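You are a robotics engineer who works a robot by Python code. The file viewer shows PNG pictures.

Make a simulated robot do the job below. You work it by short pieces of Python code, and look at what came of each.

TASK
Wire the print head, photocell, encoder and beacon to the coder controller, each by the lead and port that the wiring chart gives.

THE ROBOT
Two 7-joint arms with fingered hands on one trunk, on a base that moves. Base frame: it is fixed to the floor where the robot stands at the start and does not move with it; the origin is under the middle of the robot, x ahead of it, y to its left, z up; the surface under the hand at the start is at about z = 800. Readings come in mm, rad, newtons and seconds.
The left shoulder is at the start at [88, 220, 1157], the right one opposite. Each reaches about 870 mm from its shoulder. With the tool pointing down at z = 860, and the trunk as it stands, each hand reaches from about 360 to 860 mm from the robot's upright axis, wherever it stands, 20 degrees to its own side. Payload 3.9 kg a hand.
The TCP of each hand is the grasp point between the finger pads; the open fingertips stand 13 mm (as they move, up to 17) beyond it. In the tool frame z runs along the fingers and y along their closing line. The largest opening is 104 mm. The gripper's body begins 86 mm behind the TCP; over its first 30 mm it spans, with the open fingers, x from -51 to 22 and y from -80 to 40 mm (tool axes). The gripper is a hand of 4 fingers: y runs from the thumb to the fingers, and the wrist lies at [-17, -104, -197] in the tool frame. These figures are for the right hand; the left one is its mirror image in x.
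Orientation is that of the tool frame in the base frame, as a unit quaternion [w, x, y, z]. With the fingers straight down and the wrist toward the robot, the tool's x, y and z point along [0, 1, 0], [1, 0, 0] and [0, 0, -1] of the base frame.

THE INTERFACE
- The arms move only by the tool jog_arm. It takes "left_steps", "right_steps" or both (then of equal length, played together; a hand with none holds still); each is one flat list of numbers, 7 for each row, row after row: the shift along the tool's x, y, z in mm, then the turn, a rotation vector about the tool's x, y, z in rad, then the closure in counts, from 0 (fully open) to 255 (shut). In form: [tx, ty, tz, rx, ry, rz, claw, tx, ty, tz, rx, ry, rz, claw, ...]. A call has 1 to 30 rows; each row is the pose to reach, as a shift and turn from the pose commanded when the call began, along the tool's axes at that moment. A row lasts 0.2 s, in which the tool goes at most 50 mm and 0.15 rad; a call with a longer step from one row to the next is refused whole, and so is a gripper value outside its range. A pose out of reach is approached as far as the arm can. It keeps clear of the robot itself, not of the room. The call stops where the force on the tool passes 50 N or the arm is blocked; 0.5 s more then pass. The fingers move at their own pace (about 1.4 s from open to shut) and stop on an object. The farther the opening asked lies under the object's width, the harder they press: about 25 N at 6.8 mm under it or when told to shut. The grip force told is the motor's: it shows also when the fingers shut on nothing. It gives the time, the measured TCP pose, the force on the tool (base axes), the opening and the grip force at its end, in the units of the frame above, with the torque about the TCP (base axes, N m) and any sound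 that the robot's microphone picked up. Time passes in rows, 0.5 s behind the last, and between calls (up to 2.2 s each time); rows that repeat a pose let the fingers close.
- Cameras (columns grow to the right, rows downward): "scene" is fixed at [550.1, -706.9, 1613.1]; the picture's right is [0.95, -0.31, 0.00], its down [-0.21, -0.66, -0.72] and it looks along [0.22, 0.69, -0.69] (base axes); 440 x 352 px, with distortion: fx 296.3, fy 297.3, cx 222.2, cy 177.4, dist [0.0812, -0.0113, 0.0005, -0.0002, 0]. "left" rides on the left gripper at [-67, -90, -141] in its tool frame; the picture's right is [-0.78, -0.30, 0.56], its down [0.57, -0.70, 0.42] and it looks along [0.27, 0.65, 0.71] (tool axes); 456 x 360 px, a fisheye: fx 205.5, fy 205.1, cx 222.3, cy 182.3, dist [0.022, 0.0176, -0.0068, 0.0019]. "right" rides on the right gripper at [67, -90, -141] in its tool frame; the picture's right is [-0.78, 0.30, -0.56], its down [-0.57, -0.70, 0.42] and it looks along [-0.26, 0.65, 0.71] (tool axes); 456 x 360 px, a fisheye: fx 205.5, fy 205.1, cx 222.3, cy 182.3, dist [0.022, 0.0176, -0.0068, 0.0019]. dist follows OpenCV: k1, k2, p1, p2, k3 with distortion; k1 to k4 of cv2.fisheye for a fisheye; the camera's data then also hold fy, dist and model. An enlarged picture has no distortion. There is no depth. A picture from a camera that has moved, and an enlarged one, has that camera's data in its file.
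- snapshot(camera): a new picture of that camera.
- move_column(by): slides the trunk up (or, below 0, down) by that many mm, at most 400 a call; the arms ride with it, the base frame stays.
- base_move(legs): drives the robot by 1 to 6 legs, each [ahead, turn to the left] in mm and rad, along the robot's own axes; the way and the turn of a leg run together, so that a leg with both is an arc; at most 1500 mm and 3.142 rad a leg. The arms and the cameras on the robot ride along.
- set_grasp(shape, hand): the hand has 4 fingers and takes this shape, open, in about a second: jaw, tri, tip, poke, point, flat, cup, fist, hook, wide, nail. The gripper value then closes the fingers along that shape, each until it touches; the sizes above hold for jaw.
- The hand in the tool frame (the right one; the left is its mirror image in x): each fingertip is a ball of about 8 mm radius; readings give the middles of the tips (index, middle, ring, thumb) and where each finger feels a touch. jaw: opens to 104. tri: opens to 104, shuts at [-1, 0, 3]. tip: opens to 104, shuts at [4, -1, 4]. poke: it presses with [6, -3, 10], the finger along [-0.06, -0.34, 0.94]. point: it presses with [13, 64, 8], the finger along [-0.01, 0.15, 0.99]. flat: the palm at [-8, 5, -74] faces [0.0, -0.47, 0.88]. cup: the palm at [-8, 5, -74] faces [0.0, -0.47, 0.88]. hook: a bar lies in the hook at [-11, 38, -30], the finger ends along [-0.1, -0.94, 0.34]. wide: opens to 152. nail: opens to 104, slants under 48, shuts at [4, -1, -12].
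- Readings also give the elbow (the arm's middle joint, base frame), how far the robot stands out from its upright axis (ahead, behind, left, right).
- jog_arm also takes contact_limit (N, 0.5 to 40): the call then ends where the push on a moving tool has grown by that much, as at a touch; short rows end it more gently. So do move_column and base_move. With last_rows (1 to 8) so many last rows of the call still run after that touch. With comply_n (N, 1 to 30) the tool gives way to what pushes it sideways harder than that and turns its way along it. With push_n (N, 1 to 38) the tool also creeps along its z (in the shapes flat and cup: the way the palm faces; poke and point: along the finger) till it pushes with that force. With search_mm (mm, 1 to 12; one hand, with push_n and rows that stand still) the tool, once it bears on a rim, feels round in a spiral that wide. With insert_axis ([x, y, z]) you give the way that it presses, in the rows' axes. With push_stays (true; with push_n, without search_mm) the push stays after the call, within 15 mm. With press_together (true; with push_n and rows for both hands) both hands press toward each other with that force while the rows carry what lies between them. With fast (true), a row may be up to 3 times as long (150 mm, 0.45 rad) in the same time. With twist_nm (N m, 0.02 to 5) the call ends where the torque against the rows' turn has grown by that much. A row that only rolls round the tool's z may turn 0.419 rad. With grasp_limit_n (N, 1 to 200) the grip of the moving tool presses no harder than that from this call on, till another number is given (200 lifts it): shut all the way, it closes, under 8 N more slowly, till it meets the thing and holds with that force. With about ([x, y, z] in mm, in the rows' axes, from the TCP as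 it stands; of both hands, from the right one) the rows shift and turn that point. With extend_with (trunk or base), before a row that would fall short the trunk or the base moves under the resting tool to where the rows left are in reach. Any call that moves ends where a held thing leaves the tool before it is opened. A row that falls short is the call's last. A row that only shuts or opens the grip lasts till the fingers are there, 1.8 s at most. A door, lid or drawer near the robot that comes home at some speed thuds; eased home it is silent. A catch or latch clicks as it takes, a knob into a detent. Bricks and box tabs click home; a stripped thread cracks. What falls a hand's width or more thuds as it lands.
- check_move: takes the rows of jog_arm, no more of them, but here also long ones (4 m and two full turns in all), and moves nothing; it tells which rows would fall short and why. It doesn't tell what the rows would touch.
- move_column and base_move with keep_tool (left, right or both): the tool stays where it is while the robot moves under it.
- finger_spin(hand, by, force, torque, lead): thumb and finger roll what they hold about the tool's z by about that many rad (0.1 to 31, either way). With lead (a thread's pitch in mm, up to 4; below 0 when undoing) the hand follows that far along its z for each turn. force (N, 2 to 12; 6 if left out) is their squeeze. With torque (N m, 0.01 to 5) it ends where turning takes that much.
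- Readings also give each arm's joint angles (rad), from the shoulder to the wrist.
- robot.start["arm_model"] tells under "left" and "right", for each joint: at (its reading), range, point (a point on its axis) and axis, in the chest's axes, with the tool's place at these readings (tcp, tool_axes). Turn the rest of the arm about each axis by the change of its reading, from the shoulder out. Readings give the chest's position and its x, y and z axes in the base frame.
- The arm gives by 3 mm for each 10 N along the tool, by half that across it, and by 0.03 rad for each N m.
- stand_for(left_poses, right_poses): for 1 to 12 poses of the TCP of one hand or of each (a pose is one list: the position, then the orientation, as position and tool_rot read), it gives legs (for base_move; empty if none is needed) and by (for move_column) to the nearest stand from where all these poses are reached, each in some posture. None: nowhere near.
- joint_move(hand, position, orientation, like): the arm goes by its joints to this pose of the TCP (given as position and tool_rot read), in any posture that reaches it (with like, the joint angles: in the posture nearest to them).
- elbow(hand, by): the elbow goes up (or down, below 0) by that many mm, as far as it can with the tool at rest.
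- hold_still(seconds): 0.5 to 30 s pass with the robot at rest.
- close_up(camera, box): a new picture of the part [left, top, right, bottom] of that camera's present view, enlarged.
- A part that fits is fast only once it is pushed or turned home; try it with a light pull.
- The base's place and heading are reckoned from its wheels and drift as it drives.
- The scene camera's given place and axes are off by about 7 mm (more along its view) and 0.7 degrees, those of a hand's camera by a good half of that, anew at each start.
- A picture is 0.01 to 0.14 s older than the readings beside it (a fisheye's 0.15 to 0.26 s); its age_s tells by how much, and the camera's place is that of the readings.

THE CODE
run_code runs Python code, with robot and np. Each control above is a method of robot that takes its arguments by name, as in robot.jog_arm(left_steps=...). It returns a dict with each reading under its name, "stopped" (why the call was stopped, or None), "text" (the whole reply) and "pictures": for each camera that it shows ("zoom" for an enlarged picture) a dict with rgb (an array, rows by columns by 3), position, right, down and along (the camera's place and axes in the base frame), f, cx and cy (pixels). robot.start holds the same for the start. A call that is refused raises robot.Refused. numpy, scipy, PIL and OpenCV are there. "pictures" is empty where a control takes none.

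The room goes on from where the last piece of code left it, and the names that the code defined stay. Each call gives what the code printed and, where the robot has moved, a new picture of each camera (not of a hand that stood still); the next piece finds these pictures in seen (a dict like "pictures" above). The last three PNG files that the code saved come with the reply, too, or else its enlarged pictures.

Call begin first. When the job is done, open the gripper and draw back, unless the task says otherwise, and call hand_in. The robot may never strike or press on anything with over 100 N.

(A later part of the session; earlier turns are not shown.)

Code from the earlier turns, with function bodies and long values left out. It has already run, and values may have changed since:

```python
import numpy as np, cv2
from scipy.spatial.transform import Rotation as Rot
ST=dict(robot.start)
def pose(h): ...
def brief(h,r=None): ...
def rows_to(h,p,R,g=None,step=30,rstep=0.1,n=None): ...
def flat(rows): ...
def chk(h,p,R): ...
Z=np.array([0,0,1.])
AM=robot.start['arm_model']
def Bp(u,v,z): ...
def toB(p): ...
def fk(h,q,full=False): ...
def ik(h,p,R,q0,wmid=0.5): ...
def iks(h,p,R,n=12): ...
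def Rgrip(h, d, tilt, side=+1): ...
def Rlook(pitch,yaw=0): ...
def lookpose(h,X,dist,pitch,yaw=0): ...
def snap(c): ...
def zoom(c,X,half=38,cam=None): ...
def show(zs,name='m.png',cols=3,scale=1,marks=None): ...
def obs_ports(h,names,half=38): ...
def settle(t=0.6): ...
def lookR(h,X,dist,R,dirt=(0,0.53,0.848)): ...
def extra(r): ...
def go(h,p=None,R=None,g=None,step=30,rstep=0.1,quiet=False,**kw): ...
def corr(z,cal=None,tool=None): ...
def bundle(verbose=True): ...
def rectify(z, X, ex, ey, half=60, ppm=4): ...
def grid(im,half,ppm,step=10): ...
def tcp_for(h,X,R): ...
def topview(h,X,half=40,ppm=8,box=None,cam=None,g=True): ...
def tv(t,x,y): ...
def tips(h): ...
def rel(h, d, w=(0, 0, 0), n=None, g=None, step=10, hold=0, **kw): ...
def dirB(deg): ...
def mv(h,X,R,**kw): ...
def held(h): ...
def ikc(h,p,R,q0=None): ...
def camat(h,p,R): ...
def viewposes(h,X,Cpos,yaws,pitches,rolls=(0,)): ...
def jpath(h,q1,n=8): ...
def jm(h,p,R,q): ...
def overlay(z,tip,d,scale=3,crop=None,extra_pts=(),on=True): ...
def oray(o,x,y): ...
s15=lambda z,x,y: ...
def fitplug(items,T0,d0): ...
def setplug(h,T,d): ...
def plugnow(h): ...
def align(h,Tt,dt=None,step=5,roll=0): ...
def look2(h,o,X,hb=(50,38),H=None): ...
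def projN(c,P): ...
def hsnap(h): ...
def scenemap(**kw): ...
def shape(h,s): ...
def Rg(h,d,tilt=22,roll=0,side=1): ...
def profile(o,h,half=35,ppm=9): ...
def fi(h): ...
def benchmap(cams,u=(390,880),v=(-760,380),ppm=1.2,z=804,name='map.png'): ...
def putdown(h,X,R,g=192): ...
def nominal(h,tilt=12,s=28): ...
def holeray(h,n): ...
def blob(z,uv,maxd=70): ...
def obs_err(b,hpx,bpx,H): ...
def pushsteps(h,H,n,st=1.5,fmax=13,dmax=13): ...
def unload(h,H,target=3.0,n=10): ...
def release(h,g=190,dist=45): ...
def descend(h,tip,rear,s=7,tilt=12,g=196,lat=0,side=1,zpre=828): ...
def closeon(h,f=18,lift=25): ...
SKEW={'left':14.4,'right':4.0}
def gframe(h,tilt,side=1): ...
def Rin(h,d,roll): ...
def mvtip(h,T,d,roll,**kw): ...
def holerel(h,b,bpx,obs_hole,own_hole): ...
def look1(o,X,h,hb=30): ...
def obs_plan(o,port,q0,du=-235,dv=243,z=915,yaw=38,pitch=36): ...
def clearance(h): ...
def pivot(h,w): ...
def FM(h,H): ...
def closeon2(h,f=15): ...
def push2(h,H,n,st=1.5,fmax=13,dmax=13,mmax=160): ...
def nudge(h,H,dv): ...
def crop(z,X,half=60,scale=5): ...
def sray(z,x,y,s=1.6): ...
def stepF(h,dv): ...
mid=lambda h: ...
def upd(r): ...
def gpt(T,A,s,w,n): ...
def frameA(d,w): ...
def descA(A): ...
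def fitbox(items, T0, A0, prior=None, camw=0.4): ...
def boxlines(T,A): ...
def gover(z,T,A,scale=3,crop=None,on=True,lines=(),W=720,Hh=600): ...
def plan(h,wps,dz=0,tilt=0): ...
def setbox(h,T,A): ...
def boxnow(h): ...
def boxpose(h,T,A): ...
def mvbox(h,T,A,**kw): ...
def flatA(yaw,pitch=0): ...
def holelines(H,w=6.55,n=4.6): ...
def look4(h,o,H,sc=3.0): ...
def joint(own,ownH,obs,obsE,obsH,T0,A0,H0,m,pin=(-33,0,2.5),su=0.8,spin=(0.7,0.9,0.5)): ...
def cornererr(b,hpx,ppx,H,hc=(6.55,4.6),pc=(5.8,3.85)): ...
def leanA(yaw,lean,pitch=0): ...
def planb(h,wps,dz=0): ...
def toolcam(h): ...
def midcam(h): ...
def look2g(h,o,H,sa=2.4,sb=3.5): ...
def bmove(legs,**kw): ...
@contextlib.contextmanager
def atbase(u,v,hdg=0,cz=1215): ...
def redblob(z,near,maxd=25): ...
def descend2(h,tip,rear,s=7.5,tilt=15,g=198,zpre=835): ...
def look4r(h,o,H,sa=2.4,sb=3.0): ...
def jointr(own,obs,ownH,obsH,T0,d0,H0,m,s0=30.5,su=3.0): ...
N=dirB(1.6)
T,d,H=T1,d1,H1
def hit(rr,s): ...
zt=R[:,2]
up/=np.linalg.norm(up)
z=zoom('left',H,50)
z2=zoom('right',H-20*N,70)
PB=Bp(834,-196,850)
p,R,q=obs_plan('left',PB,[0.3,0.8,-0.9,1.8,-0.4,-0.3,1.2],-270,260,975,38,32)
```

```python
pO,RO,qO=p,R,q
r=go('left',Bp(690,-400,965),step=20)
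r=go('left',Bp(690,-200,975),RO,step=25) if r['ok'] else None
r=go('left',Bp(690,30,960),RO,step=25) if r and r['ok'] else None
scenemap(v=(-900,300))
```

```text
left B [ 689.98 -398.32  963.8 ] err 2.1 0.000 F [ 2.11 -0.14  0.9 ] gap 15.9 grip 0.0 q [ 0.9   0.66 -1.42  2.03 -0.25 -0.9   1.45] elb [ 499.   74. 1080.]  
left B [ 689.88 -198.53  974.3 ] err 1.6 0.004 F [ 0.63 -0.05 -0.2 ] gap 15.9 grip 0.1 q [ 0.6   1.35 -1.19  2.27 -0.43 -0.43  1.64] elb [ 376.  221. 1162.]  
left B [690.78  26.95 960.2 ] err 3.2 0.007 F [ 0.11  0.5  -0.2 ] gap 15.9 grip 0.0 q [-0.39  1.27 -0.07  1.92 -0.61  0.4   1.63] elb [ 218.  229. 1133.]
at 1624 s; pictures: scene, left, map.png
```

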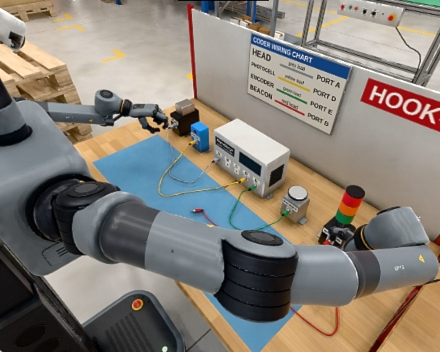

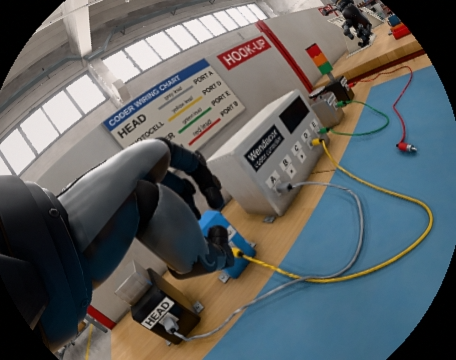

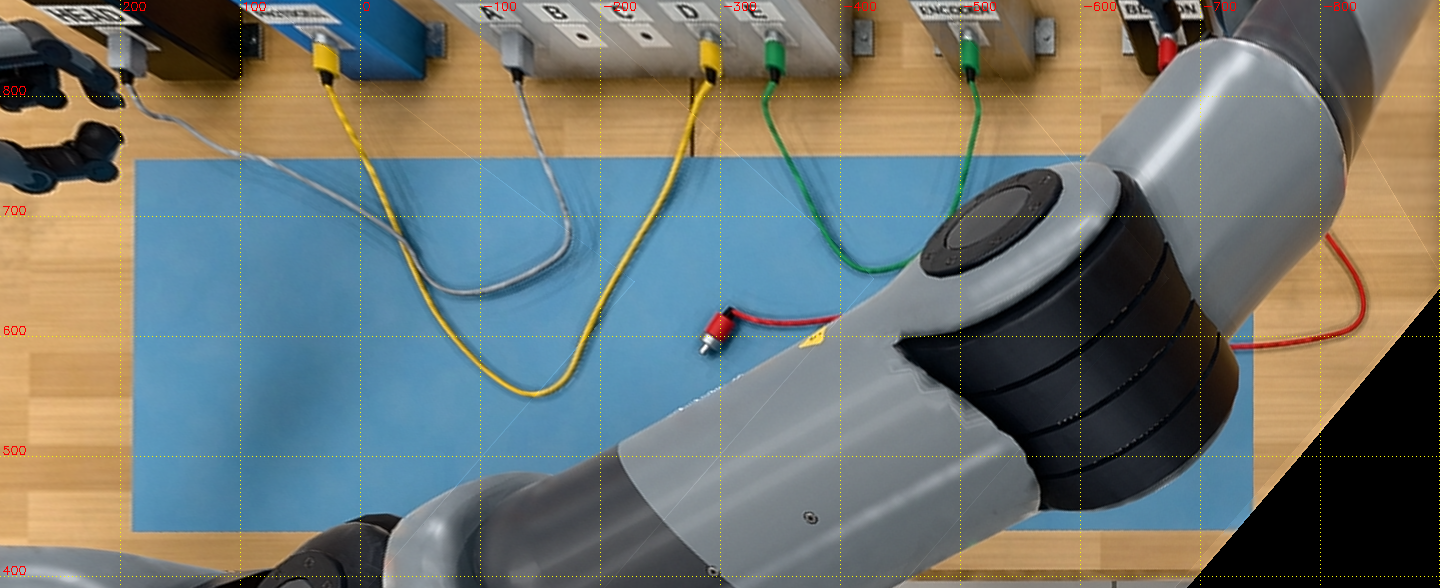

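```python
SKEW['right']=3
wps=[((700,-600,960),0,30),((660,-450,930),30,10),((630,-330,900),60,0),((620,-305,880),90,0),((620,-305,860),110,0),((620,-305,860),130,0),((620,-305,840),146,0),((620,-305,808),146,0)]
plan('right',wps,tilt=15)
print(np.array(AM['right']['range']))
R=Rg('right',dirB(146),15,0); p=tcp_for('right',Bp(620,-305,808),R); o=iks('right',p,R,20)
```

```text
(700, -600, 960) 0 30 [ 1.24  1.66 -1.48  1.89 -1.68  1.17 -0.82] 0.0 0.63 elb [ 369. -759. 1286.] wr [ 639. -588. 1163.]
(660, -450, 930) 30 10 [ 1.54  1.24 -1.75  2.15 -2.11  1.36 -0.57] 0.0 0.37 elb [ 479. -694. 1289.] wr [ 567. -411. 1116.]
(630, -330, 900) 60 0 [ 1.71  0.79 -1.92  2.17 -2.34  1.34 -0.5 ] 0.0 0.35 elb [ 551. -582. 1296.] wr [ 503. -327. 1070.]
(620, -305, 880) 90 0 [ 1.69  0.87 -1.99  2.22 -2.61  1.   -0.82] 0.0 0.25 elb [ 541. -607. 1294.] wr [ 508. -366. 1050.]
(620, -305, 860) 110 0 [ 1.31  1.09 -1.71  2.15 -2.62  0.72 -1.47] 0.0 0.24 elb [ 499. -682. 1226.] wr [ 536. -401. 1030.]
(620, -305, 860) 130 0 [ 1.29  1.14 -1.72  1.99 -2.16  0.37 -2.22] 0.0 0.52 elb [ 489. -692. 1226.] wr [ 574. -423. 1030.]
(620, -305, 840) 146 0 [ 1.77  0.82 -2.3   1.83 -2.23 -0.1  -1.98] 0.0 0.27 elb [ 544. -592. 1306.] wr [ 608. -432. 1010.]
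(620, -305, 808) 146 0 [ 1.65  0.8  -2.25  1.75 -2.23 -0.09 -2.04] 0.0 0.31 elb [ 550. -596. 1274.] wr [ 608. -432.  978.]
[[-1.15  2.97]
 [-0.4   2.57]
 [-2.57  2.57]
 [ 0.03  2.51]
 [-2.86  2.86]
 [-2.01  2.01]
 [-3.    3.  ]]
   [ 0.11  0.51 -0.41  1.73 -2.1   1.11  2.66] margin 0.34 elbow [ 322.33 -620.34  961.72]
   [ 1.18  1.03 -1.88  1.75 -1.11  0.15  2.7 ] margin 0.30 elbow [ 496.05 -679.65 1185.97]
   [ 0.19  0.7  -0.76  2.05  0.88 -0.97  0.03] margin 0.46 elbow [ 341.19 -659.99  991.36]
   [-0.1  -0.1  -0.28  1.97  0.47 -1.5  -0.54] margin 0.30 elbow [ 262.68 -455.64  927.44]
   [ 1.65  0.8  -2.25  1.75 -2.23 -0.09 -2.04] margin 0.31 elbow [ 549.57 -595.64 1273.55]
at 1624 s; pictures: none, as the robot has not moved
```

```python
for X,yaw,ro in [((690,-600,975),0,35),((660,-450,950),30,10),((630,-340,920),70,0),((620,-310,900),110,0),((620,-305,890),140,0)]:
    r=mv('right',Bp(*X),Rg('right',dirB(yaw),15,ro),step=25,g=198)
    if not r['ok']: break
settle()
t=topview('right',Bp(615,-305,808),half=60,ppm=6); show([t],cols=1)
```

```text
right B [ 690.37 -594.65  963.1 ] err 1.6 0.003 F [ 0.37 -1.68  0.3 ] gap 23.4 grip 0.0 q [ 1.6   1.73 -1.88  1.9  -1.54  1.06 -0.9 ] elb [ 350. -758. 1313.]  
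right B [ 656.93 -448.02  936.5 ] err 2.5 0.003 F [-0.24  0.21  0.7 ] gap 23.4 grip 0.1 q [ 1.7   1.25 -1.85  2.16 -2.03  1.33 -0.56] elb [ 477. -687. 1316.]  
right B [ 631.83 -341.85  908.1 ] err 1.7 0.005 F [ 0.2   0.46 -0.2 ] gap 23.4 grip 0.1 q [ 1.71  0.97 -1.9   2.27 -2.4   1.23 -0.71] elb [ 525. -628. 1309.]  
right B [ 622.79 -310.88  886.1 ] err 1.4 0.003 F [-0.14  0.17  0.2 ] gap 23.4 grip 0.0 q [ 1.77  1.03 -2.06  2.23 -2.63  0.63 -1.13] elb [ 514. -639. 1324.]  
right B [ 621.02 -304.36  877.2 ] err 0.8 0.004 F [-0.89 -0.81 -0.6 ] gap 23.4 grip 0.0 q [ 1.9   0.92 -2.27  2.   -2.46  0.04 -1.62] elb [ 526. -606. 1347.]
at 1633 s; pictures: scene, right, m.png
```

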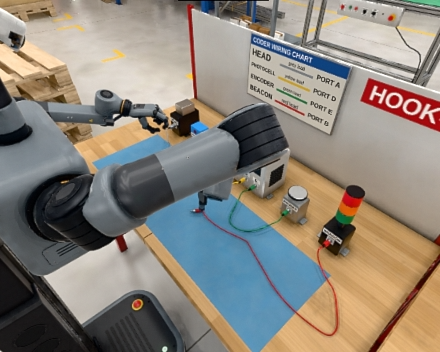

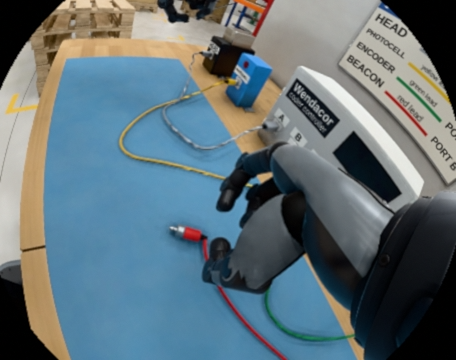

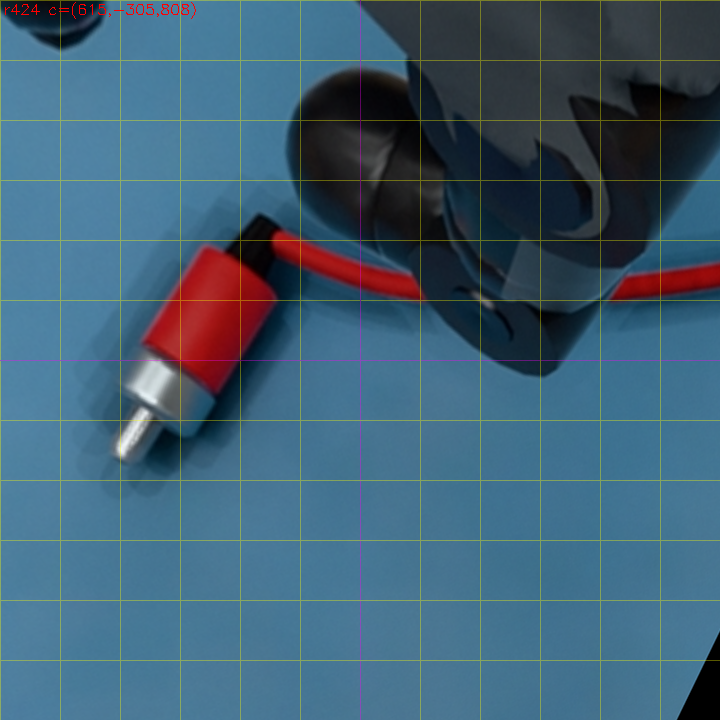

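```python
tip=tv(t,120,461); rear=tv(t,243,271); print(toB(tip),toB(rear))
z=descend2('right',tip,rear,s=7.5,tilt=15,g=198)
z2=zoom('left',held('right'),25); show([z,z2],cols=2)
```

```text
[ 598.17 -265.    808.  ] [ 629.83 -285.5   808.  ]
len 37.7 yaw 147 [ 623.54 -281.42  808.  ]
right B [ 625.01 -280.83  821.5 ] err 0.3 0.001 F [-0.41  0.07 -0.2 ] gap 23.4 grip 0.0 q [ 1.74  0.77 -2.21  1.83 -2.53 -0.02 -1.66] elb [ 551. -578. 1297.]  
right B [ 623.9  -280.89  803.5 ] F [-0.47  0.42  0.7 ] gap 23.4 grip 0.1  
right B [ 625.3  -280.41  797.1 ] F [ 0.46 -0.2   0.2 ] gap 23.6 grip 0.0 stopped in row 12 (right hand): the force on the tool changed by as much as was asked; the commanded pose now lies on the row's line, as far along as the tool got ["stopped in row 12 (right hand): the force on the tool changed by as much as was asked; the commanded pose now lies on the row's line, as far along as the tool got"]
[-0.02  0.1   1.  ] [array([ 633.11, -262.31,  811.16]), array([ 614.74, -298.44,  809.29])] [ 1.12 -1.13  1.22]
   tips [7.9, 19.5, -12.1] [1.1, -20.5, -12.9] touch [None, None, None, [-5.7, -21.6, -6.3]]
at 1640 s; pictures: scene, right, m.png
```

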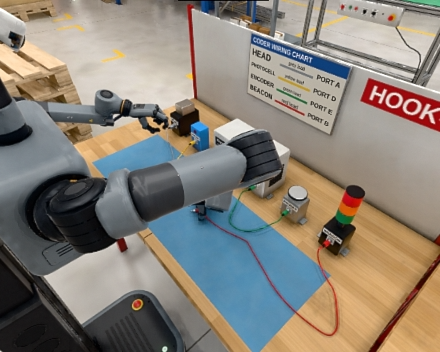

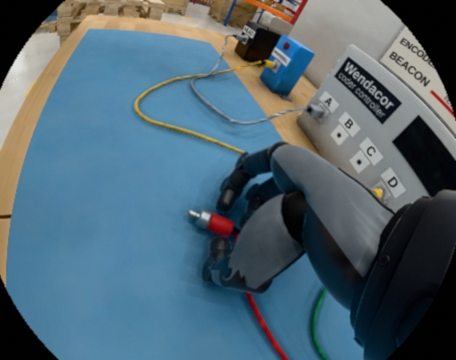

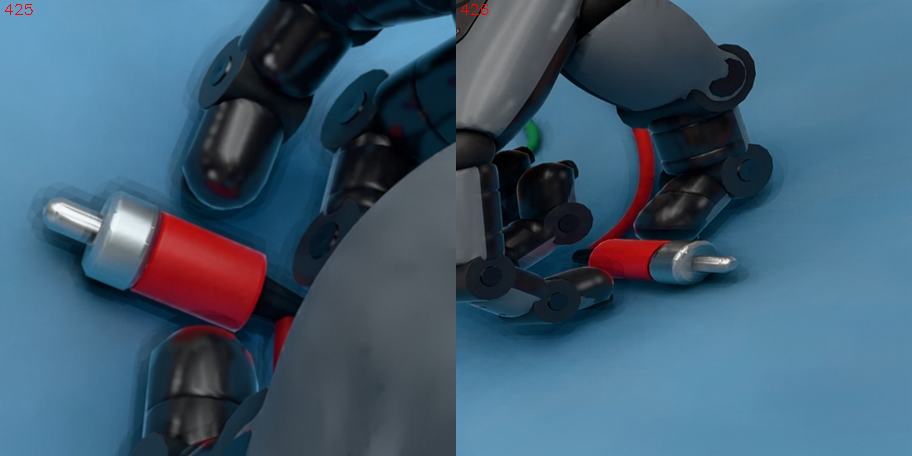

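```python
ti,th=tips('right'); e=ti-th; e[2]=0; e/=np.linalg.norm(e); ax=np.cross(Z,e)   # +angle lowers the index
ang=np.radians(3.0); Q=Rot.from_rotvec(ax*ang); print((Q.apply(ti-th)-(ti-th)))
p,R=pose('right'); p1=th+Q.apply(p-th)
r=rel('right',p1-p+Bp(-0.7,0.7,0),ax*ang,n=4,hold=2); settle(0.6)
print(toB(ST['right_mean force']),[toB(x) for x in tips('right')]); fi('right')
z=zoom('right',held('right'),45); z2=zoom('left',held('right'),20); show([z,z2],cols=2)
```

```text
[ 0.    0.04 -2.12]
right B [ 622.94 -279.83  794.9 ] F [-0.18  0.08 -0.1 ] gap 23.9 grip 0.0  
[ 0.12 -0.37  0.33] [array([ 631.24, -261.34,  808.1 ]), array([ 612.59, -298.17,  808.47])]
   tips [7.9, 19.5, -12.1] [1.0, -21.2, -13.2] touch None
at 1642 s; pictures: scene, m.png
```

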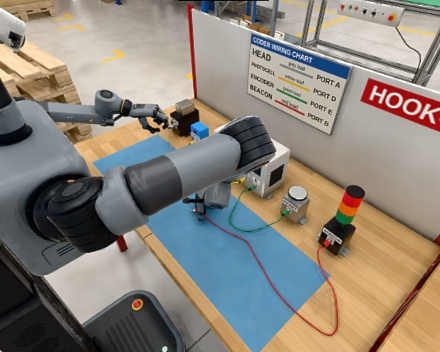

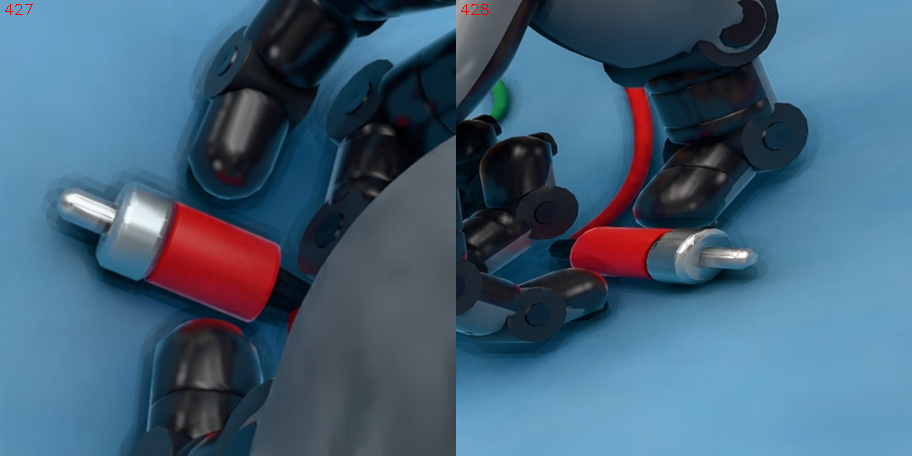

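```python
r=rel('right',-0.5*Z,n=1,hold=3); print(toB(ST['right_mean force']))
zs=closeon2('right',15); z2=zoom('left',held('right'),20); show(zs+[z2],cols=3)
```

```text
right B [ 623.08 -280.    794.5 ] F [0.35 0.07 2.1 ] gap 24.0 grip 0.1  
[-0.1  -0.15  0.99]
right B [ 623.27 -280.08  794.8 ] F [ 0.55 -1.    0.8 ] gap 9.1 grip 2.7  
   tips [8.4, 10.0, -11.8] [0.8, -16.3, -13.6] touch [[6.9, 4.1, -11.4], None, None, [0.4, -9.3, -10.4]]
right B [ 624.34 -280.11  799.4 ] F [ 0.22  0.01 -0.6 ] gap 8.3 grip 3.5  
right B [ 623.9  -280.13  813.8 ] F [ 0.17  0.14 -0.1 ] gap 8.3 grip 3.1  
right B [ 623.84 -280.    813.8 ] F [-0.49 -0.12 -0.1 ] gap 7.8 grip 4.5  
right B [ 623.94 -280.04  813.8 ] F [ 0.68 -0.18 -0.2 ] gap 6.5 grip 7.3  
   tips [8.2, 8.8, -10.7] [0.2, -14.9, -12.9] touch [[5.7, 4.1, -9.8], None, None, [0.0, -8.9, -12.3]]
at 1650 s; pictures: scene, right, m.png
```

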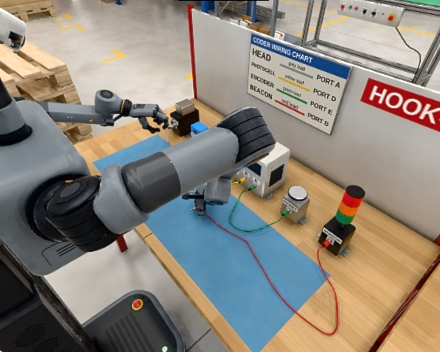

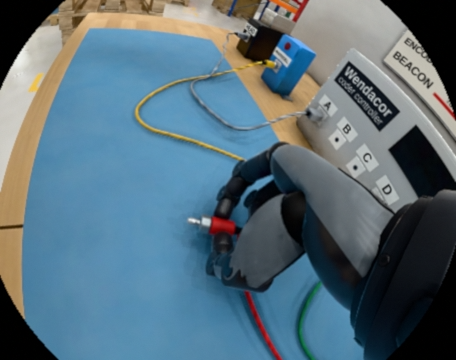

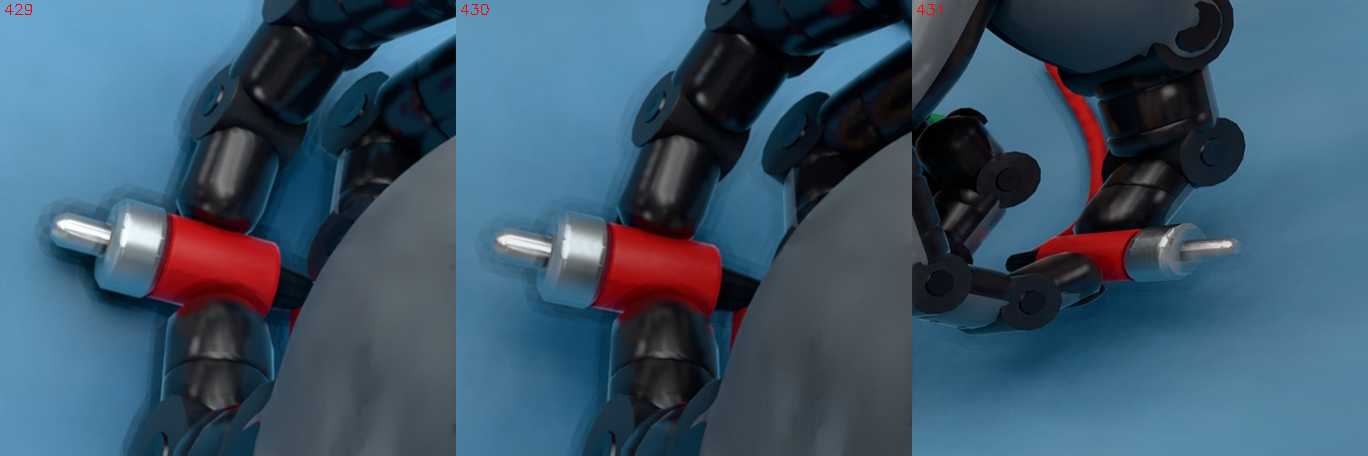

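```python
r=rel('right',-13*Z,step=3)
r=rel('right',-7*Z,step=0.8,contact_limit=2.0); settle(0.6); print(toB(ST['right_mean force']))
r=rel('right',[0,0,0],n=1,hold=3,grasp_limit_n=3)
r=rel('right',[0,0,0],n=1,hold=3,g=198); settle(0.6)
print(toB(ST['right_mean force']),[toB(x) for x in tips('right')]); fi('right')
z=zoom('right',held('right'),45); z2=zoom('left',held('right'),20); show([z,z2],cols=2)
```

```text
right B [ 624.75 -280.93  799.9 ] F [ 1.    0.55 -0.4 ] gap 6.5 grip 6.6  
right B [ 623.63 -281.    797.8 ] F [ 0.33 -0.25  0.4 ] gap 6.8 grip 6.7 stopped in row 6 (right hand): the force on the tool changed by as much as was asked; the commanded pose now lies on the row's line, as far along as the tool got ["stopped in row 6 (right hand): the force on the tool changed by as much as was asked; the commanded pose now lies on the row's line, as far along as the tool got"]
[ 0.27 -0.66  0.57]
right B [ 623.58 -280.87  798.  ] F [0.77 0.54 1.  ] gap 6.8 grip 3.0  
right B [ 623.58 -280.87  797.6 ] F [-0.09 -0.72 -0.1 ] gap 24.0 grip 0.0  
[ 0.11  0.25 -0.08] [array([ 629.91, -262.82,  811.25]), array([ 613.68, -298.36,  810.93])]
   tips [9.1, 17.9, -12.2] [0.9, -20.3, -13.0] touch None
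at 1657 s; pictures: scene, right, m.png
```

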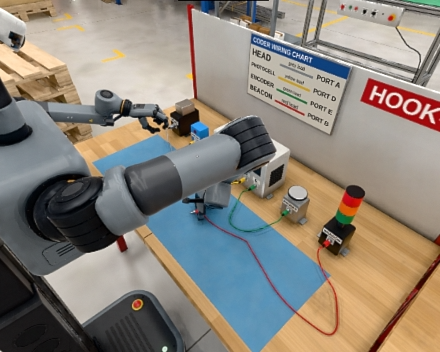

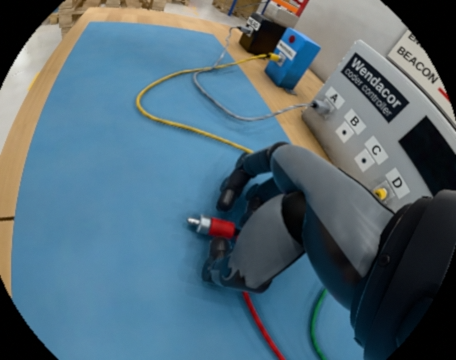

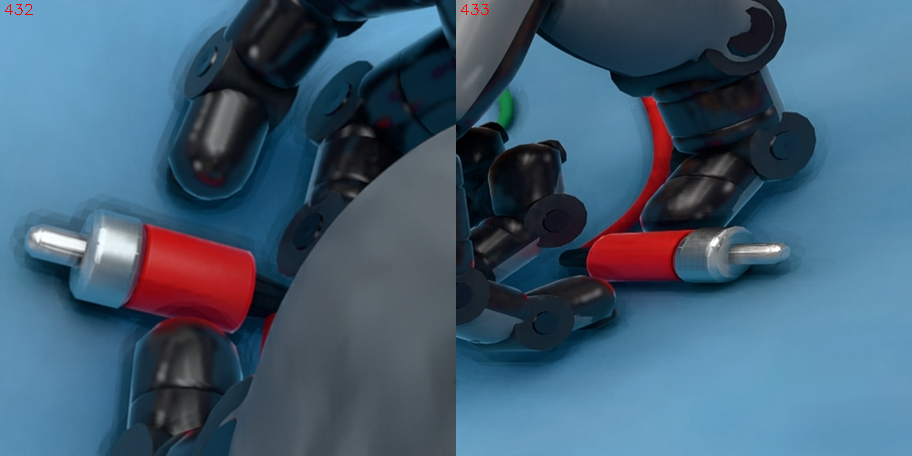

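```python
t=topview('right',Bp(615,-277,808),half=40,ppm=9); show([t],cols=1); print(toB(midcam('right')),toB(mid('right')))
```

```text
[ 620.63 -280.97  810.14] [ 621.79 -280.59  811.09]
at 1657 s; pictures: m.png
```

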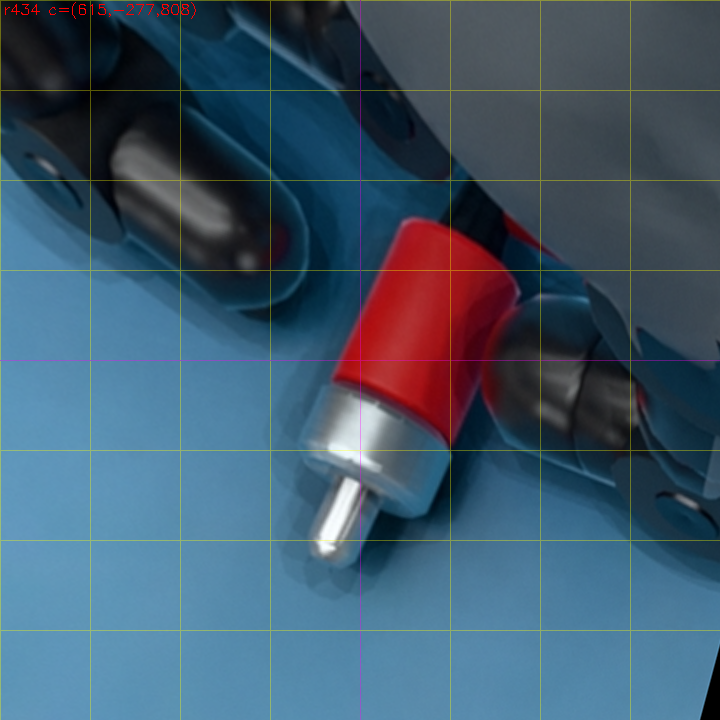

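```python
tip=tv(t,326,566); rear=tv(t,463,251); d=(tip-rear)/np.linalg.norm(tip-rear); G=rear+7.5*d
e=G-midcam('right'); e[2]=0; print(toB(G),toB(e))
r=rel('right',e,step=2,hold=1)
r=rel('right',-2.2*Z,step=0.8,hold=3); print(toB(ST['right_mean force']),[toB(x) for x in tips('right')],toB(midcam('right')-G)); fi('right')
z0=zoom('right',held('right'),45)
r=rel('right',[0,0,0],n=1,g=255,hold=3,grasp_limit_n=5); fi('right')
z=zoom('right',held('right'),45); z2=zoom('left',held('right'),20); show([z0,z,z2],cols=3)
```

```text
[ 620.23 -285.45  808.  ] [-0.39 -4.48  0.  ]
right B [ 623.12 -285.24  797.2 ] F [-0.17 -0.14  0.8 ] gap 24.0 grip 0.0  
right B [ 623.93 -285.37  795.4 ] F [ 0.18 -0.08  2.7 ] gap 24.2 grip 0.1  
[-0.31 -0.43  2.63] [array([ 630.19, -267.26,  809.  ]), array([ 614.04, -302.84,  808.76])] [1.56 0.24 1.31]
   tips [9.1, 17.9, -12.2] [0.9, -20.3, -13.0] touch [None, None, None, [-3.4, -13.9, -5.8]]
right B [ 623.53 -285.3   795.2 ] F [-0.12  0.49  4.1 ] gap 9.1 grip 4.8  
   tips [8.4, 9.1, -12.1] [1.4, -15.0, -14.3] touch [[6.2, 4.4, -11.1], None, None, [-1.0, -9.2, -9.8]]
at 1661 s; pictures: scene, right, m.png
```

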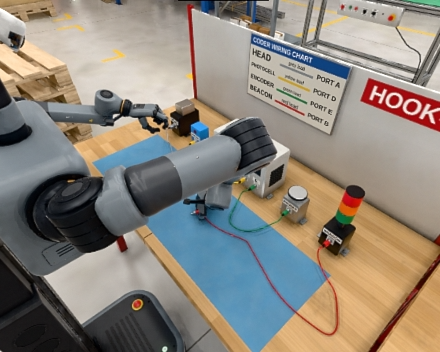

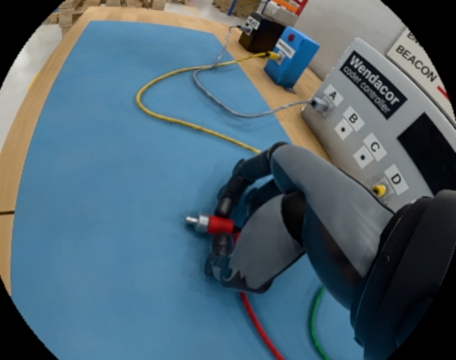

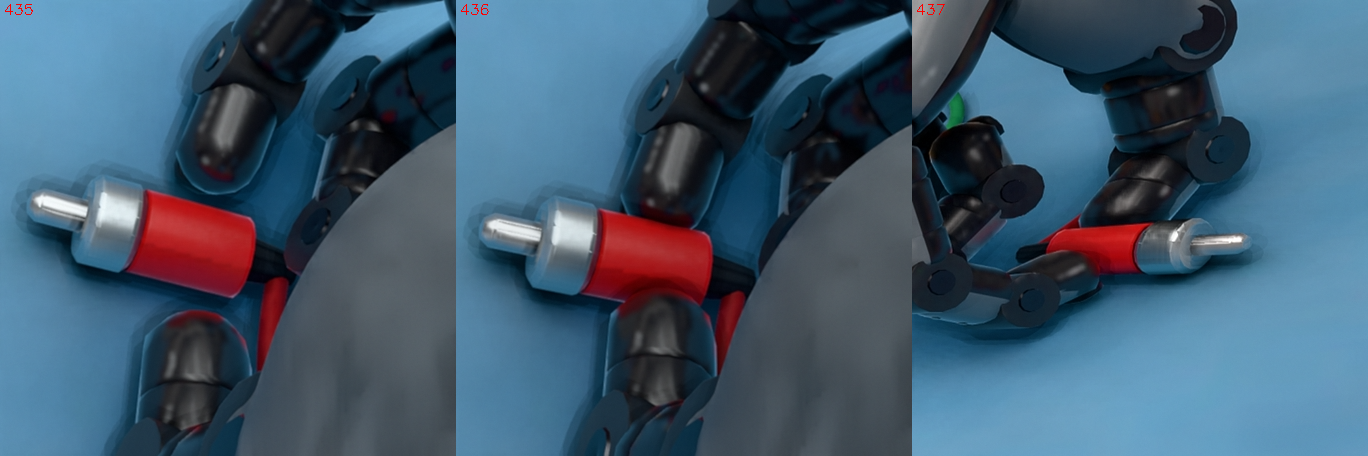

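```python
h='right'
r=rel(h,Z*4,n=6,hold=1); r=rel(h,Z*10,n=5,hold=2)
for ff in (10,15): r=rel(h,[0,0,0],n=1,g=255,hold=3,grasp_limit_n=ff)
fi(h); z=zoom('right',held('right'),45); z2=zoom('left',held('right'),20); show([z,z2],cols=2)
```

```text
right B [ 623.57 -284.45  797.1 ] F [-0.56 -1.06  0.1 ] gap 7.3 grip 2.2  
right B [ 624.55 -285.2   807.7 ] F [0.71 0.13 0.  ] gap 7.3 grip 2.9  
right B [ 624.42 -285.25  807.5 ] F [0.43 0.25 0.  ] gap 7.4 grip 4.8  
right B [ 624.42 -285.25  807.5 ] F [ 1.06 -0.56  0.2 ] gap 7.0 grip 6.5  
   tips [8.4, 9.6, -11.2] [0.4, -15.4, -13.1] touch [[5.8, 3.8, -9.5], None, None, [2.5, -9.2, -12.1]]
at 1666 s; pictures: scene, right, m.png
```

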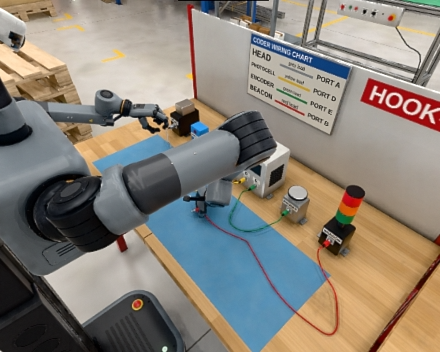

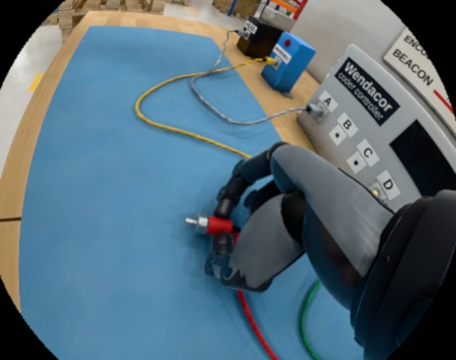

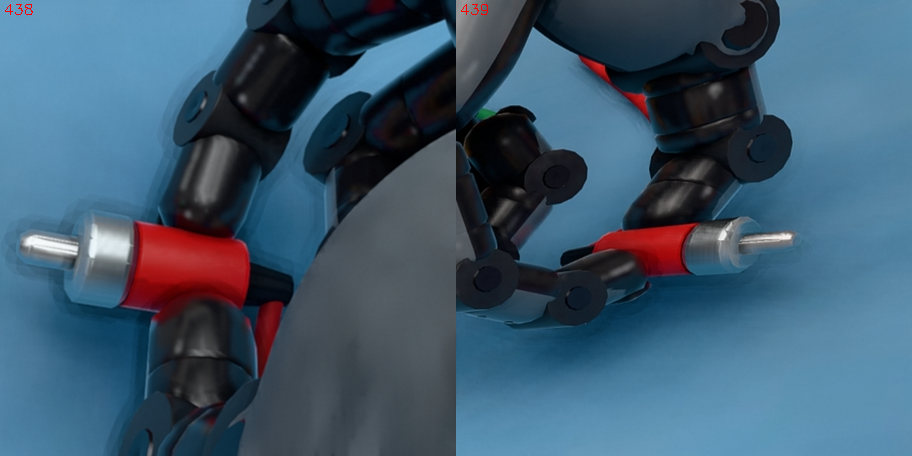

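```python
for ff in (22,30,45): r=rel(h,[0,0,0],n=1,g=255,hold=3,grasp_limit_n=ff); fi(h)
print(r['text'][:1500])
z=zoom('right',held('right'),45); z2=zoom('left',held('right'),20); show([z,z2],cols=2)
```

```text
right B [ 624.42 -285.25  807.5 ] F [ 0.66 -0.5  -0.2 ] gap 6.4 grip 10.0  
   tips [7.8, 7.9, -12.0] [0.4, -15.4, -13.1] touch [[6.4, 3.9, -11.1], None, None, [2.1, -8.6, -12.5]]
right B [ 624.42 -285.25  807.5 ] F [ 0.08  0.18 -0.8 ] gap 6.6 grip 11.3  
   tips [7.8, 7.9, -12.0] [-0.3, -15.1, -14.6] touch [[5.7, 4.5, -11.2], None, None, [2.2, -9.0, -12.4]]
right B [ 624.42 -285.25  807.5 ] F [-1.23  0.42  1.  ] gap 6.6 grip 11.2  
   tips [7.8, 7.9, -12.0] [-0.3, -15.1, -14.6] touch [[5.5, 4.2, -11.4], None, None, [1.9, -8.6, -11.8]]
time_s: 1668.5
left_position: [624.4, 296.8, 960.1]
left_tool_rot: [0.222, 0.761, 0.587, 0.166]
left_contact_force: [-0.6, -0.7, 0.1]
left_mean force: [0.24, 0.33, 0.1]
left_wrist_torque: [-0.02, -0.01, 0.0]
left_finger_gap: 15.9
left_grip_force: 0.1
left_shape: nail
left_fingertips: [[-9.4, 15.3, -11.6], [10.8, -2.5, -46.0], [30.5, -6.5, -54.1], [0.1, -17.2, -13.3]]
left_joint angles: [-0.389, 1.271, -0.07, 1.922, -0.613, 0.394, 1.634]
left_elbow: [108.1, 295.8, 1129.5]
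right_position: [686.3, -16.2, 807.5]
right_tool_rot: [-0.129, 0.116, 0.985, 0.002]
right_contact_force: [-1.3, -0.1, 1.0]
right_mean force: [-0.21, -0.3, -0.39]
right_wrist_torque: [0.0, -0.04, 0.02]
right_finger_gap: 6.6
right_grip_force: 11.2
right_shape: nail
right_fingertips: [[7.8, 7.9, -12.0], [-10.3, -3.8, -56.8], [-30.0, -4.1, -64.8], [-0.3, -15.1, -14.6]]
right_touch: [[5.5, 4.2, -11.4], -, -, [1.9, -8.6, -11.8]]
right_joint angles: [1.763, 0.695, -2.264, 1.784, -2.506, -0.035, -1.63]
right_elbow: [732.6, -295.0, 1299.2]
right joints allow a turn about the tool's z of: [6.109, -1.92]
trunk travel left (down, up): [-669.0, 271.0]
robot x, y, heading: [283.5, -168.3, 0.404]
stands out: [537.0, 235.0, 567.0, 364.0]
chest position: [280.7, -169.2, 1217.4]
chest axes: [[0.9182, 0.396, -0.0002], [-0.396, 0.9182, -0.0001], [0.0001, 0.0002, 1.0]]
at 1669 s; pictures: scene, m.png
```

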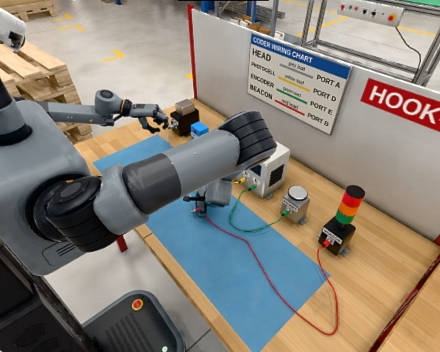

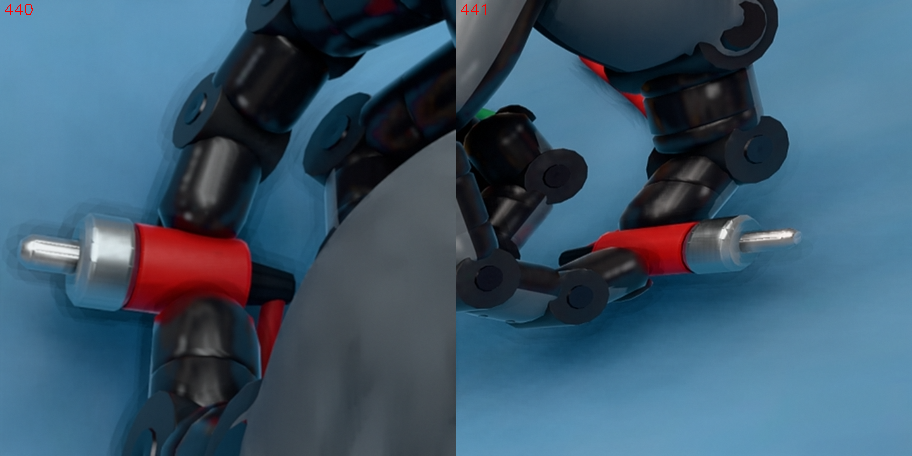

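```python
SKEW['right']=3
r=rel(h,35*Z,step=7)
for X,yaw in [((615,-275,860),120),((605,-230,865),95),((600,-150,865),80)]:
    r=mv('right',Bp(*X),Rg('right',dirB(yaw),15,0),step=12,rstep=0.06)
    if not r['ok'] or r['right_finger_gap']<3: break
z=zoom('right',held('right'),45); z2=zoom('scene',Bp(620,-500,800),110); show([z,z2],cols=2)
```

```text
right B [ 623.02 -283.45  844.6 ] F [ 0.41  0.7  -0.9 ] gap 6.6 grip 11.6  
right B [ 616.38 -276.59  845.5 ] err 2.0 0.010 F [ 0.72  0.67 -0.9 ] gap 6.6 grip 11.4 q [ 1.46  0.99 -1.83  2.08 -2.58  0.56 -1.51] elb [ 520. -652. 1246.]  
right B [ 606.21 -231.53  852.2 ] err 1.0 0.008 F [ 0.56 -0.46 -0.1 ] gap 6.6 grip 11.6 q [ 1.31  0.76 -1.62  2.11 -2.64  1.16 -1.14] elb [ 545. -603. 1194.]  
right B [ 602.65 -148.96  850.4 ] err 2.8 0.006 F [0.6  0.39 0.  ] gap 6.5 grip 11.0 q [ 1.28  0.38 -1.53  1.86 -2.62  1.5  -0.95] elb [ 558. -505. 1150.]
at 1676 s; pictures: scene, right, m.png
```

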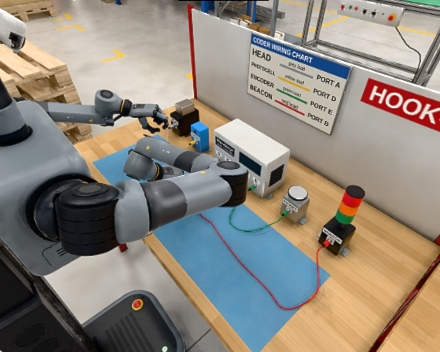

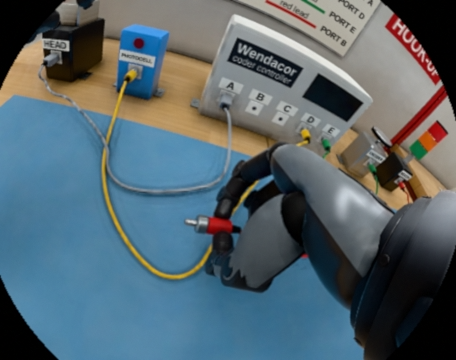

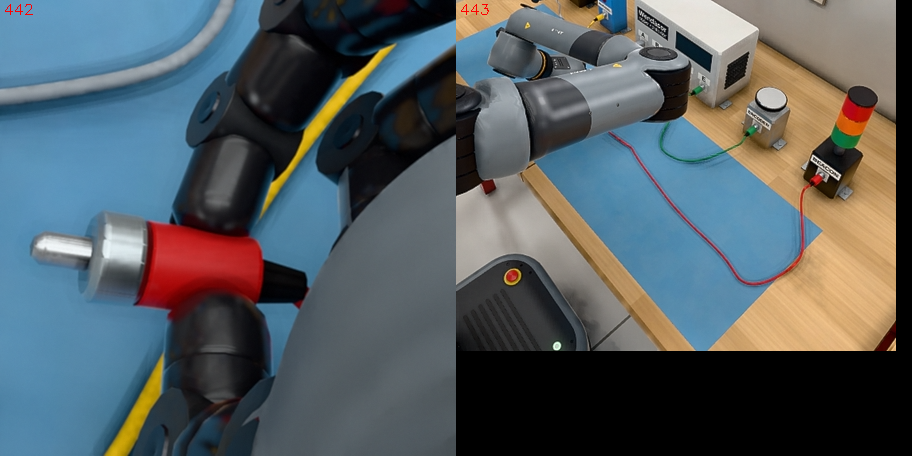

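```python
plan('right',[((620,-220,860),60,0),((650,-280,850),40,0),((660,-290,830),30,0),((660,-290,808),30,0),((680,-270,860),10,15),((720,-220,860),0,43),((765,-196,850),0,43),((814,-196,850),0,43)],tilt=15)
```

```text
(620, -220, 860) 60 0 [ 1.65  0.37 -1.85  1.85 -2.26  1.42 -0.43] 0.0 0.59 elb [ 574. -470. 1248.] wr [ 493. -217. 1030.]
(650, -280, 850) 40 0 [ 1.74  0.36 -2.    1.75 -2.03  1.36 -0.22] 0.0 0.56 elb [ 572. -463. 1271.] wr [ 531. -234. 1020.]
(660, -290, 830) 30 0 [ 1.68  0.32 -2.01  1.63 -1.97  1.4  -0.16] 0.0 0.55 elb [ 573. -458. 1249.] wr [ 551. -224. 1000.]
(660, -290, 808) 30 0 [ 1.62  0.29 -2.02  1.58 -2.01  1.39 -0.16] 0.0 0.55 elb [ 573. -456. 1229.] wr [ 551. -224.  978.]
(680, -270, 860) 10 15 [ 1.64  0.45 -1.86  1.54 -1.76  1.35 -0.1 ] 0.0 0.66 elb [ 574. -495. 1251.] wr [ 609. -218. 1053.]
(720, -220, 860) 0 43 [ 1.39  0.59 -1.61  1.47 -1.77  1.07 -0.13] 0.0 0.93 elb [ 564. -553. 1199.] wr [ 659. -254. 1060.]
(765, -196, 850) 0 43 [ 1.38  0.45 -1.59  1.2  -1.71  1.07 -0.27] 0.0 0.85 elb [ 568. -515. 1183.] wr [ 704. -230. 1050.]
(814, -196, 850) 0 43 [ 1.36  0.36 -1.56  0.95 -1.65  1.07 -0.46] 0.0 0.76 elb [ 568. -491. 1172.] wr [ 753. -230. 1050.]
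at 1676 s; pictures: none, as the robot has not moved
```

```python
for X,yaw in [((620,-220,862),62),((655,-280,850),45),((660,-285,828),45)]:
    r=mv('right',Bp(*X),Rg('right',dirB(yaw),15,0),step=12,rstep=0.06)
    if not r['ok'] or r['right_finger_gap']<3: break
settle(); print([toB(x) for x in tips('right')])
z=zoom('right',held('right'),60); z2=zoom('left',held('right'),30); show([z,z2],cols=2)
```

```text
right B [ 622.1  -223.66  849.8 ] err 2.7 0.004 F [-0.25 -0.33  0.1 ] gap 6.5 grip 12.0 q [ 1.27  0.5  -1.55  1.92 -2.56  1.63 -0.73] elb [ 556. -538. 1155.]  
right B [ 653.77 -281.51  837.2 ] err 1.8 0.003 F [ 0.12 -1.25  0.2 ] gap 5.8 grip 10.9 q [ 1.26  0.57 -1.57  1.84 -2.49  1.66 -0.57] elb [ 555. -559. 1162.]  
right B [ 660.73 -287.1   813.6 ] err 1.2 0.003 F [ 0.11  0.5  -0.3 ] gap 5.8 grip 11.3 q [ 1.23  0.56 -1.6   1.79 -2.52  1.62 -0.58] elb [ 552. -555. 1151.]  
[array([ 669.67, -289.72,  827.12]), array([ 648.19, -278.77,  825.29])]
at 1681 s; pictures: scene, right, m.png
```

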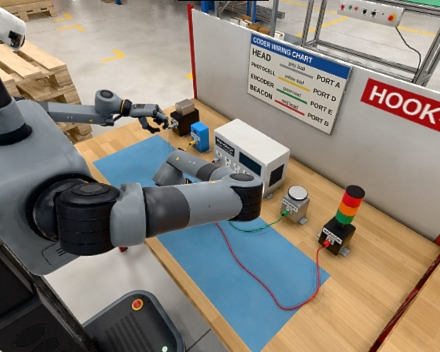

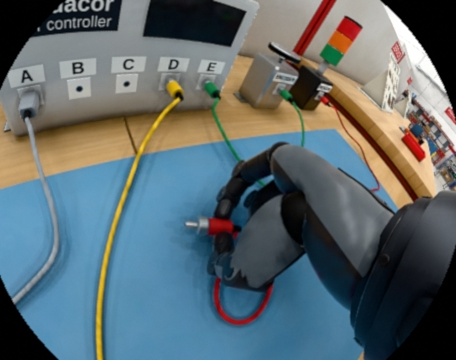

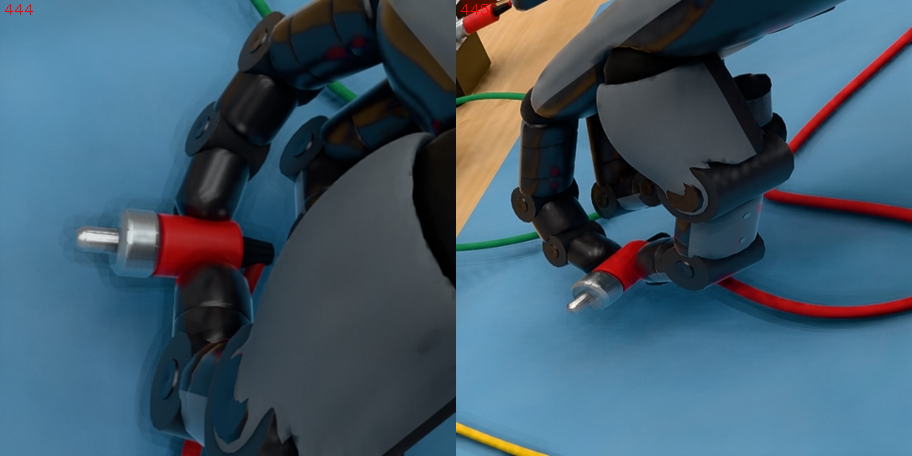

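```python
r=mv('right',Bp(680,-275,828),Rg('right',dirB(15),15,0),step=8,rstep=0.06)
settle(); ti,th=tips('right'); print([toB(x) for x in tips('right')])
z=zoom('right',held('right'),70); z2=zoom('left',held('right'),30); show([z,z2],cols=2)
```

```text
right B [ 680.21 -274.13  813.3 ] err 3.0 0.004 F [0.01 1.3  0.1 ] gap 5.7 grip 11.5 q [ 1.27  0.33 -1.56  1.41 -2.26  1.79 -0.28] elb [ 561. -491. 1147.]  
[array([ 686.61, -281.04,  826.65]), array([ 673.56, -260.77,  824.75])]
at 1684 s; pictures: scene, right, m.png
```

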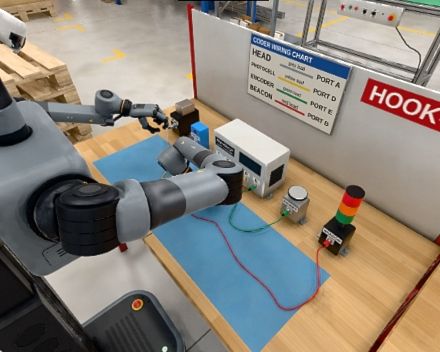

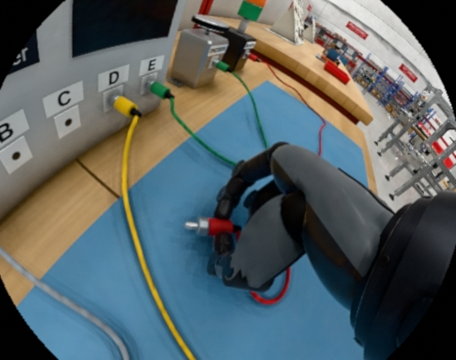

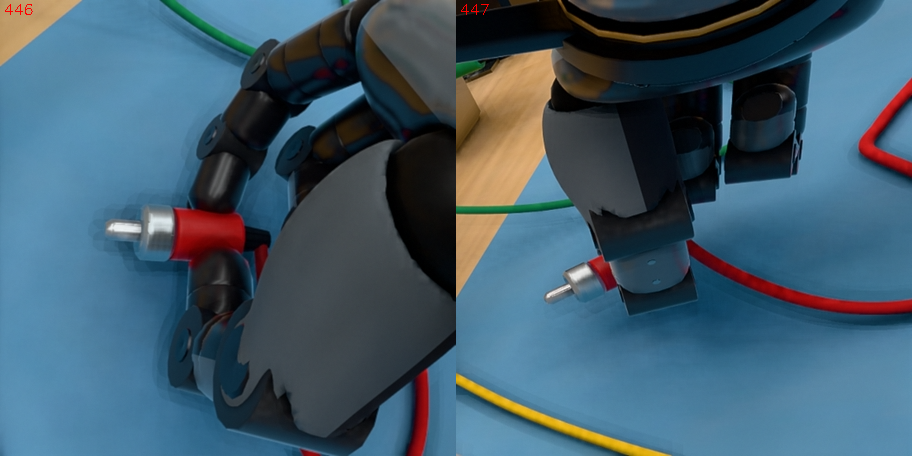

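```python
def level(deg):
    ti,th=tips('right'); e=ti-th; e[2]=0; e/=np.linalg.norm(e); ax=np.cross(Z,e)
    ang=np.radians(deg); Q=Rot.from_rotvec(ax*ang); m=0.5*(ti+th)
    p,R=pose('right'); p1=m+Q.apply(p-m); return rel('right',p1-p,ax*ang,n=3,hold=1)
r=level(3.5)
r=rel('right',-10*Z,step=3)
r=rel('right',-9*Z,step=0.7,contact_limit=2.0); settle(0.6); print(toB(ST['right_mean force']),[toB(x) for x in tips('right')]); fi('right')
z0=zoom('right',held('right'),45)
r=rel('right',[0,0,0],n=1,hold=3,grasp_limit_n=3)
r=rel('right',[0,0,0],n=1,hold=3,g=200); settle(0.6)
print(toB(ST['right_mean force']),[toB(x) for x in tips('right')]); fi('right')
t=topview('right',np.r_[midcam('right')[:2],808],half=40,ppm=9); z2=zoom('left',held('right'),20); show([t,z0,z2],cols=3); print(toB(midcam('right')))
```

```text
right B [ 678.98 -274.47  815.7 ] F [0.21 0.24 0.1 ] gap 5.7 grip 11.5  
right B [ 679.53 -273.95  803.6 ] F [-0.3 -0.2 -0.2] gap 5.7 grip 11.5  
right B [ 680.59 -276.04  796.5 ] F [-0.04 -0.85  0.5 ] gap 5.7 grip 11.0 stopped in row 13 (right hand): the force on the tool changed by as much as was asked; the commanded pose now lies on the row's line, as far along as the tool got ["stopped in row 13 (right hand): the force on the tool changed by as much as was asked; the commanded pose now lies on the row's line, as far along as the tool got"]
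[-0.01 -0.32  0.77] [array([ 687.41, -283.43,  809.31]), array([ 674.37, -263.07,  808.78])]
   tips [8.2, 8.3, -11.4] [-0.6, -14.2, -12.4] touch [[6.2, 4.5, -11.1], None, None, [1.1, -8.9, -11.1]]
right B [ 680.5 -276.   796.7] F [-0.89 -0.05  1.3 ] gap 5.8 grip 3.2  
right B [ 680.67 -275.85  796.2 ] F [ 0.24 -0.97 -0.8 ] gap 24.4 grip 0.2  
[0.07 0.12 0.12] [array([ 689.72, -292.36,  809.26]), array([ 673.69, -257.95,  809.52])]
   tips [8.7, 17.6, -11.7] [-0.1, -19.3, -13.1] touch None
[ 682.03 -273.78  808.3 ]
at 1693 s; pictures: scene, right
```

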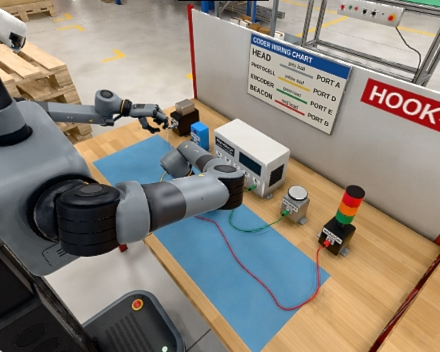

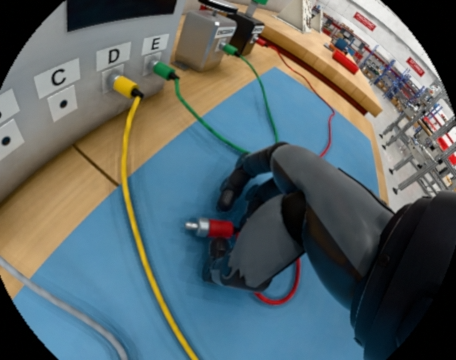

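```python
show([t],cols=1)
```

```text
at 1693 s; pictures: m.png
```

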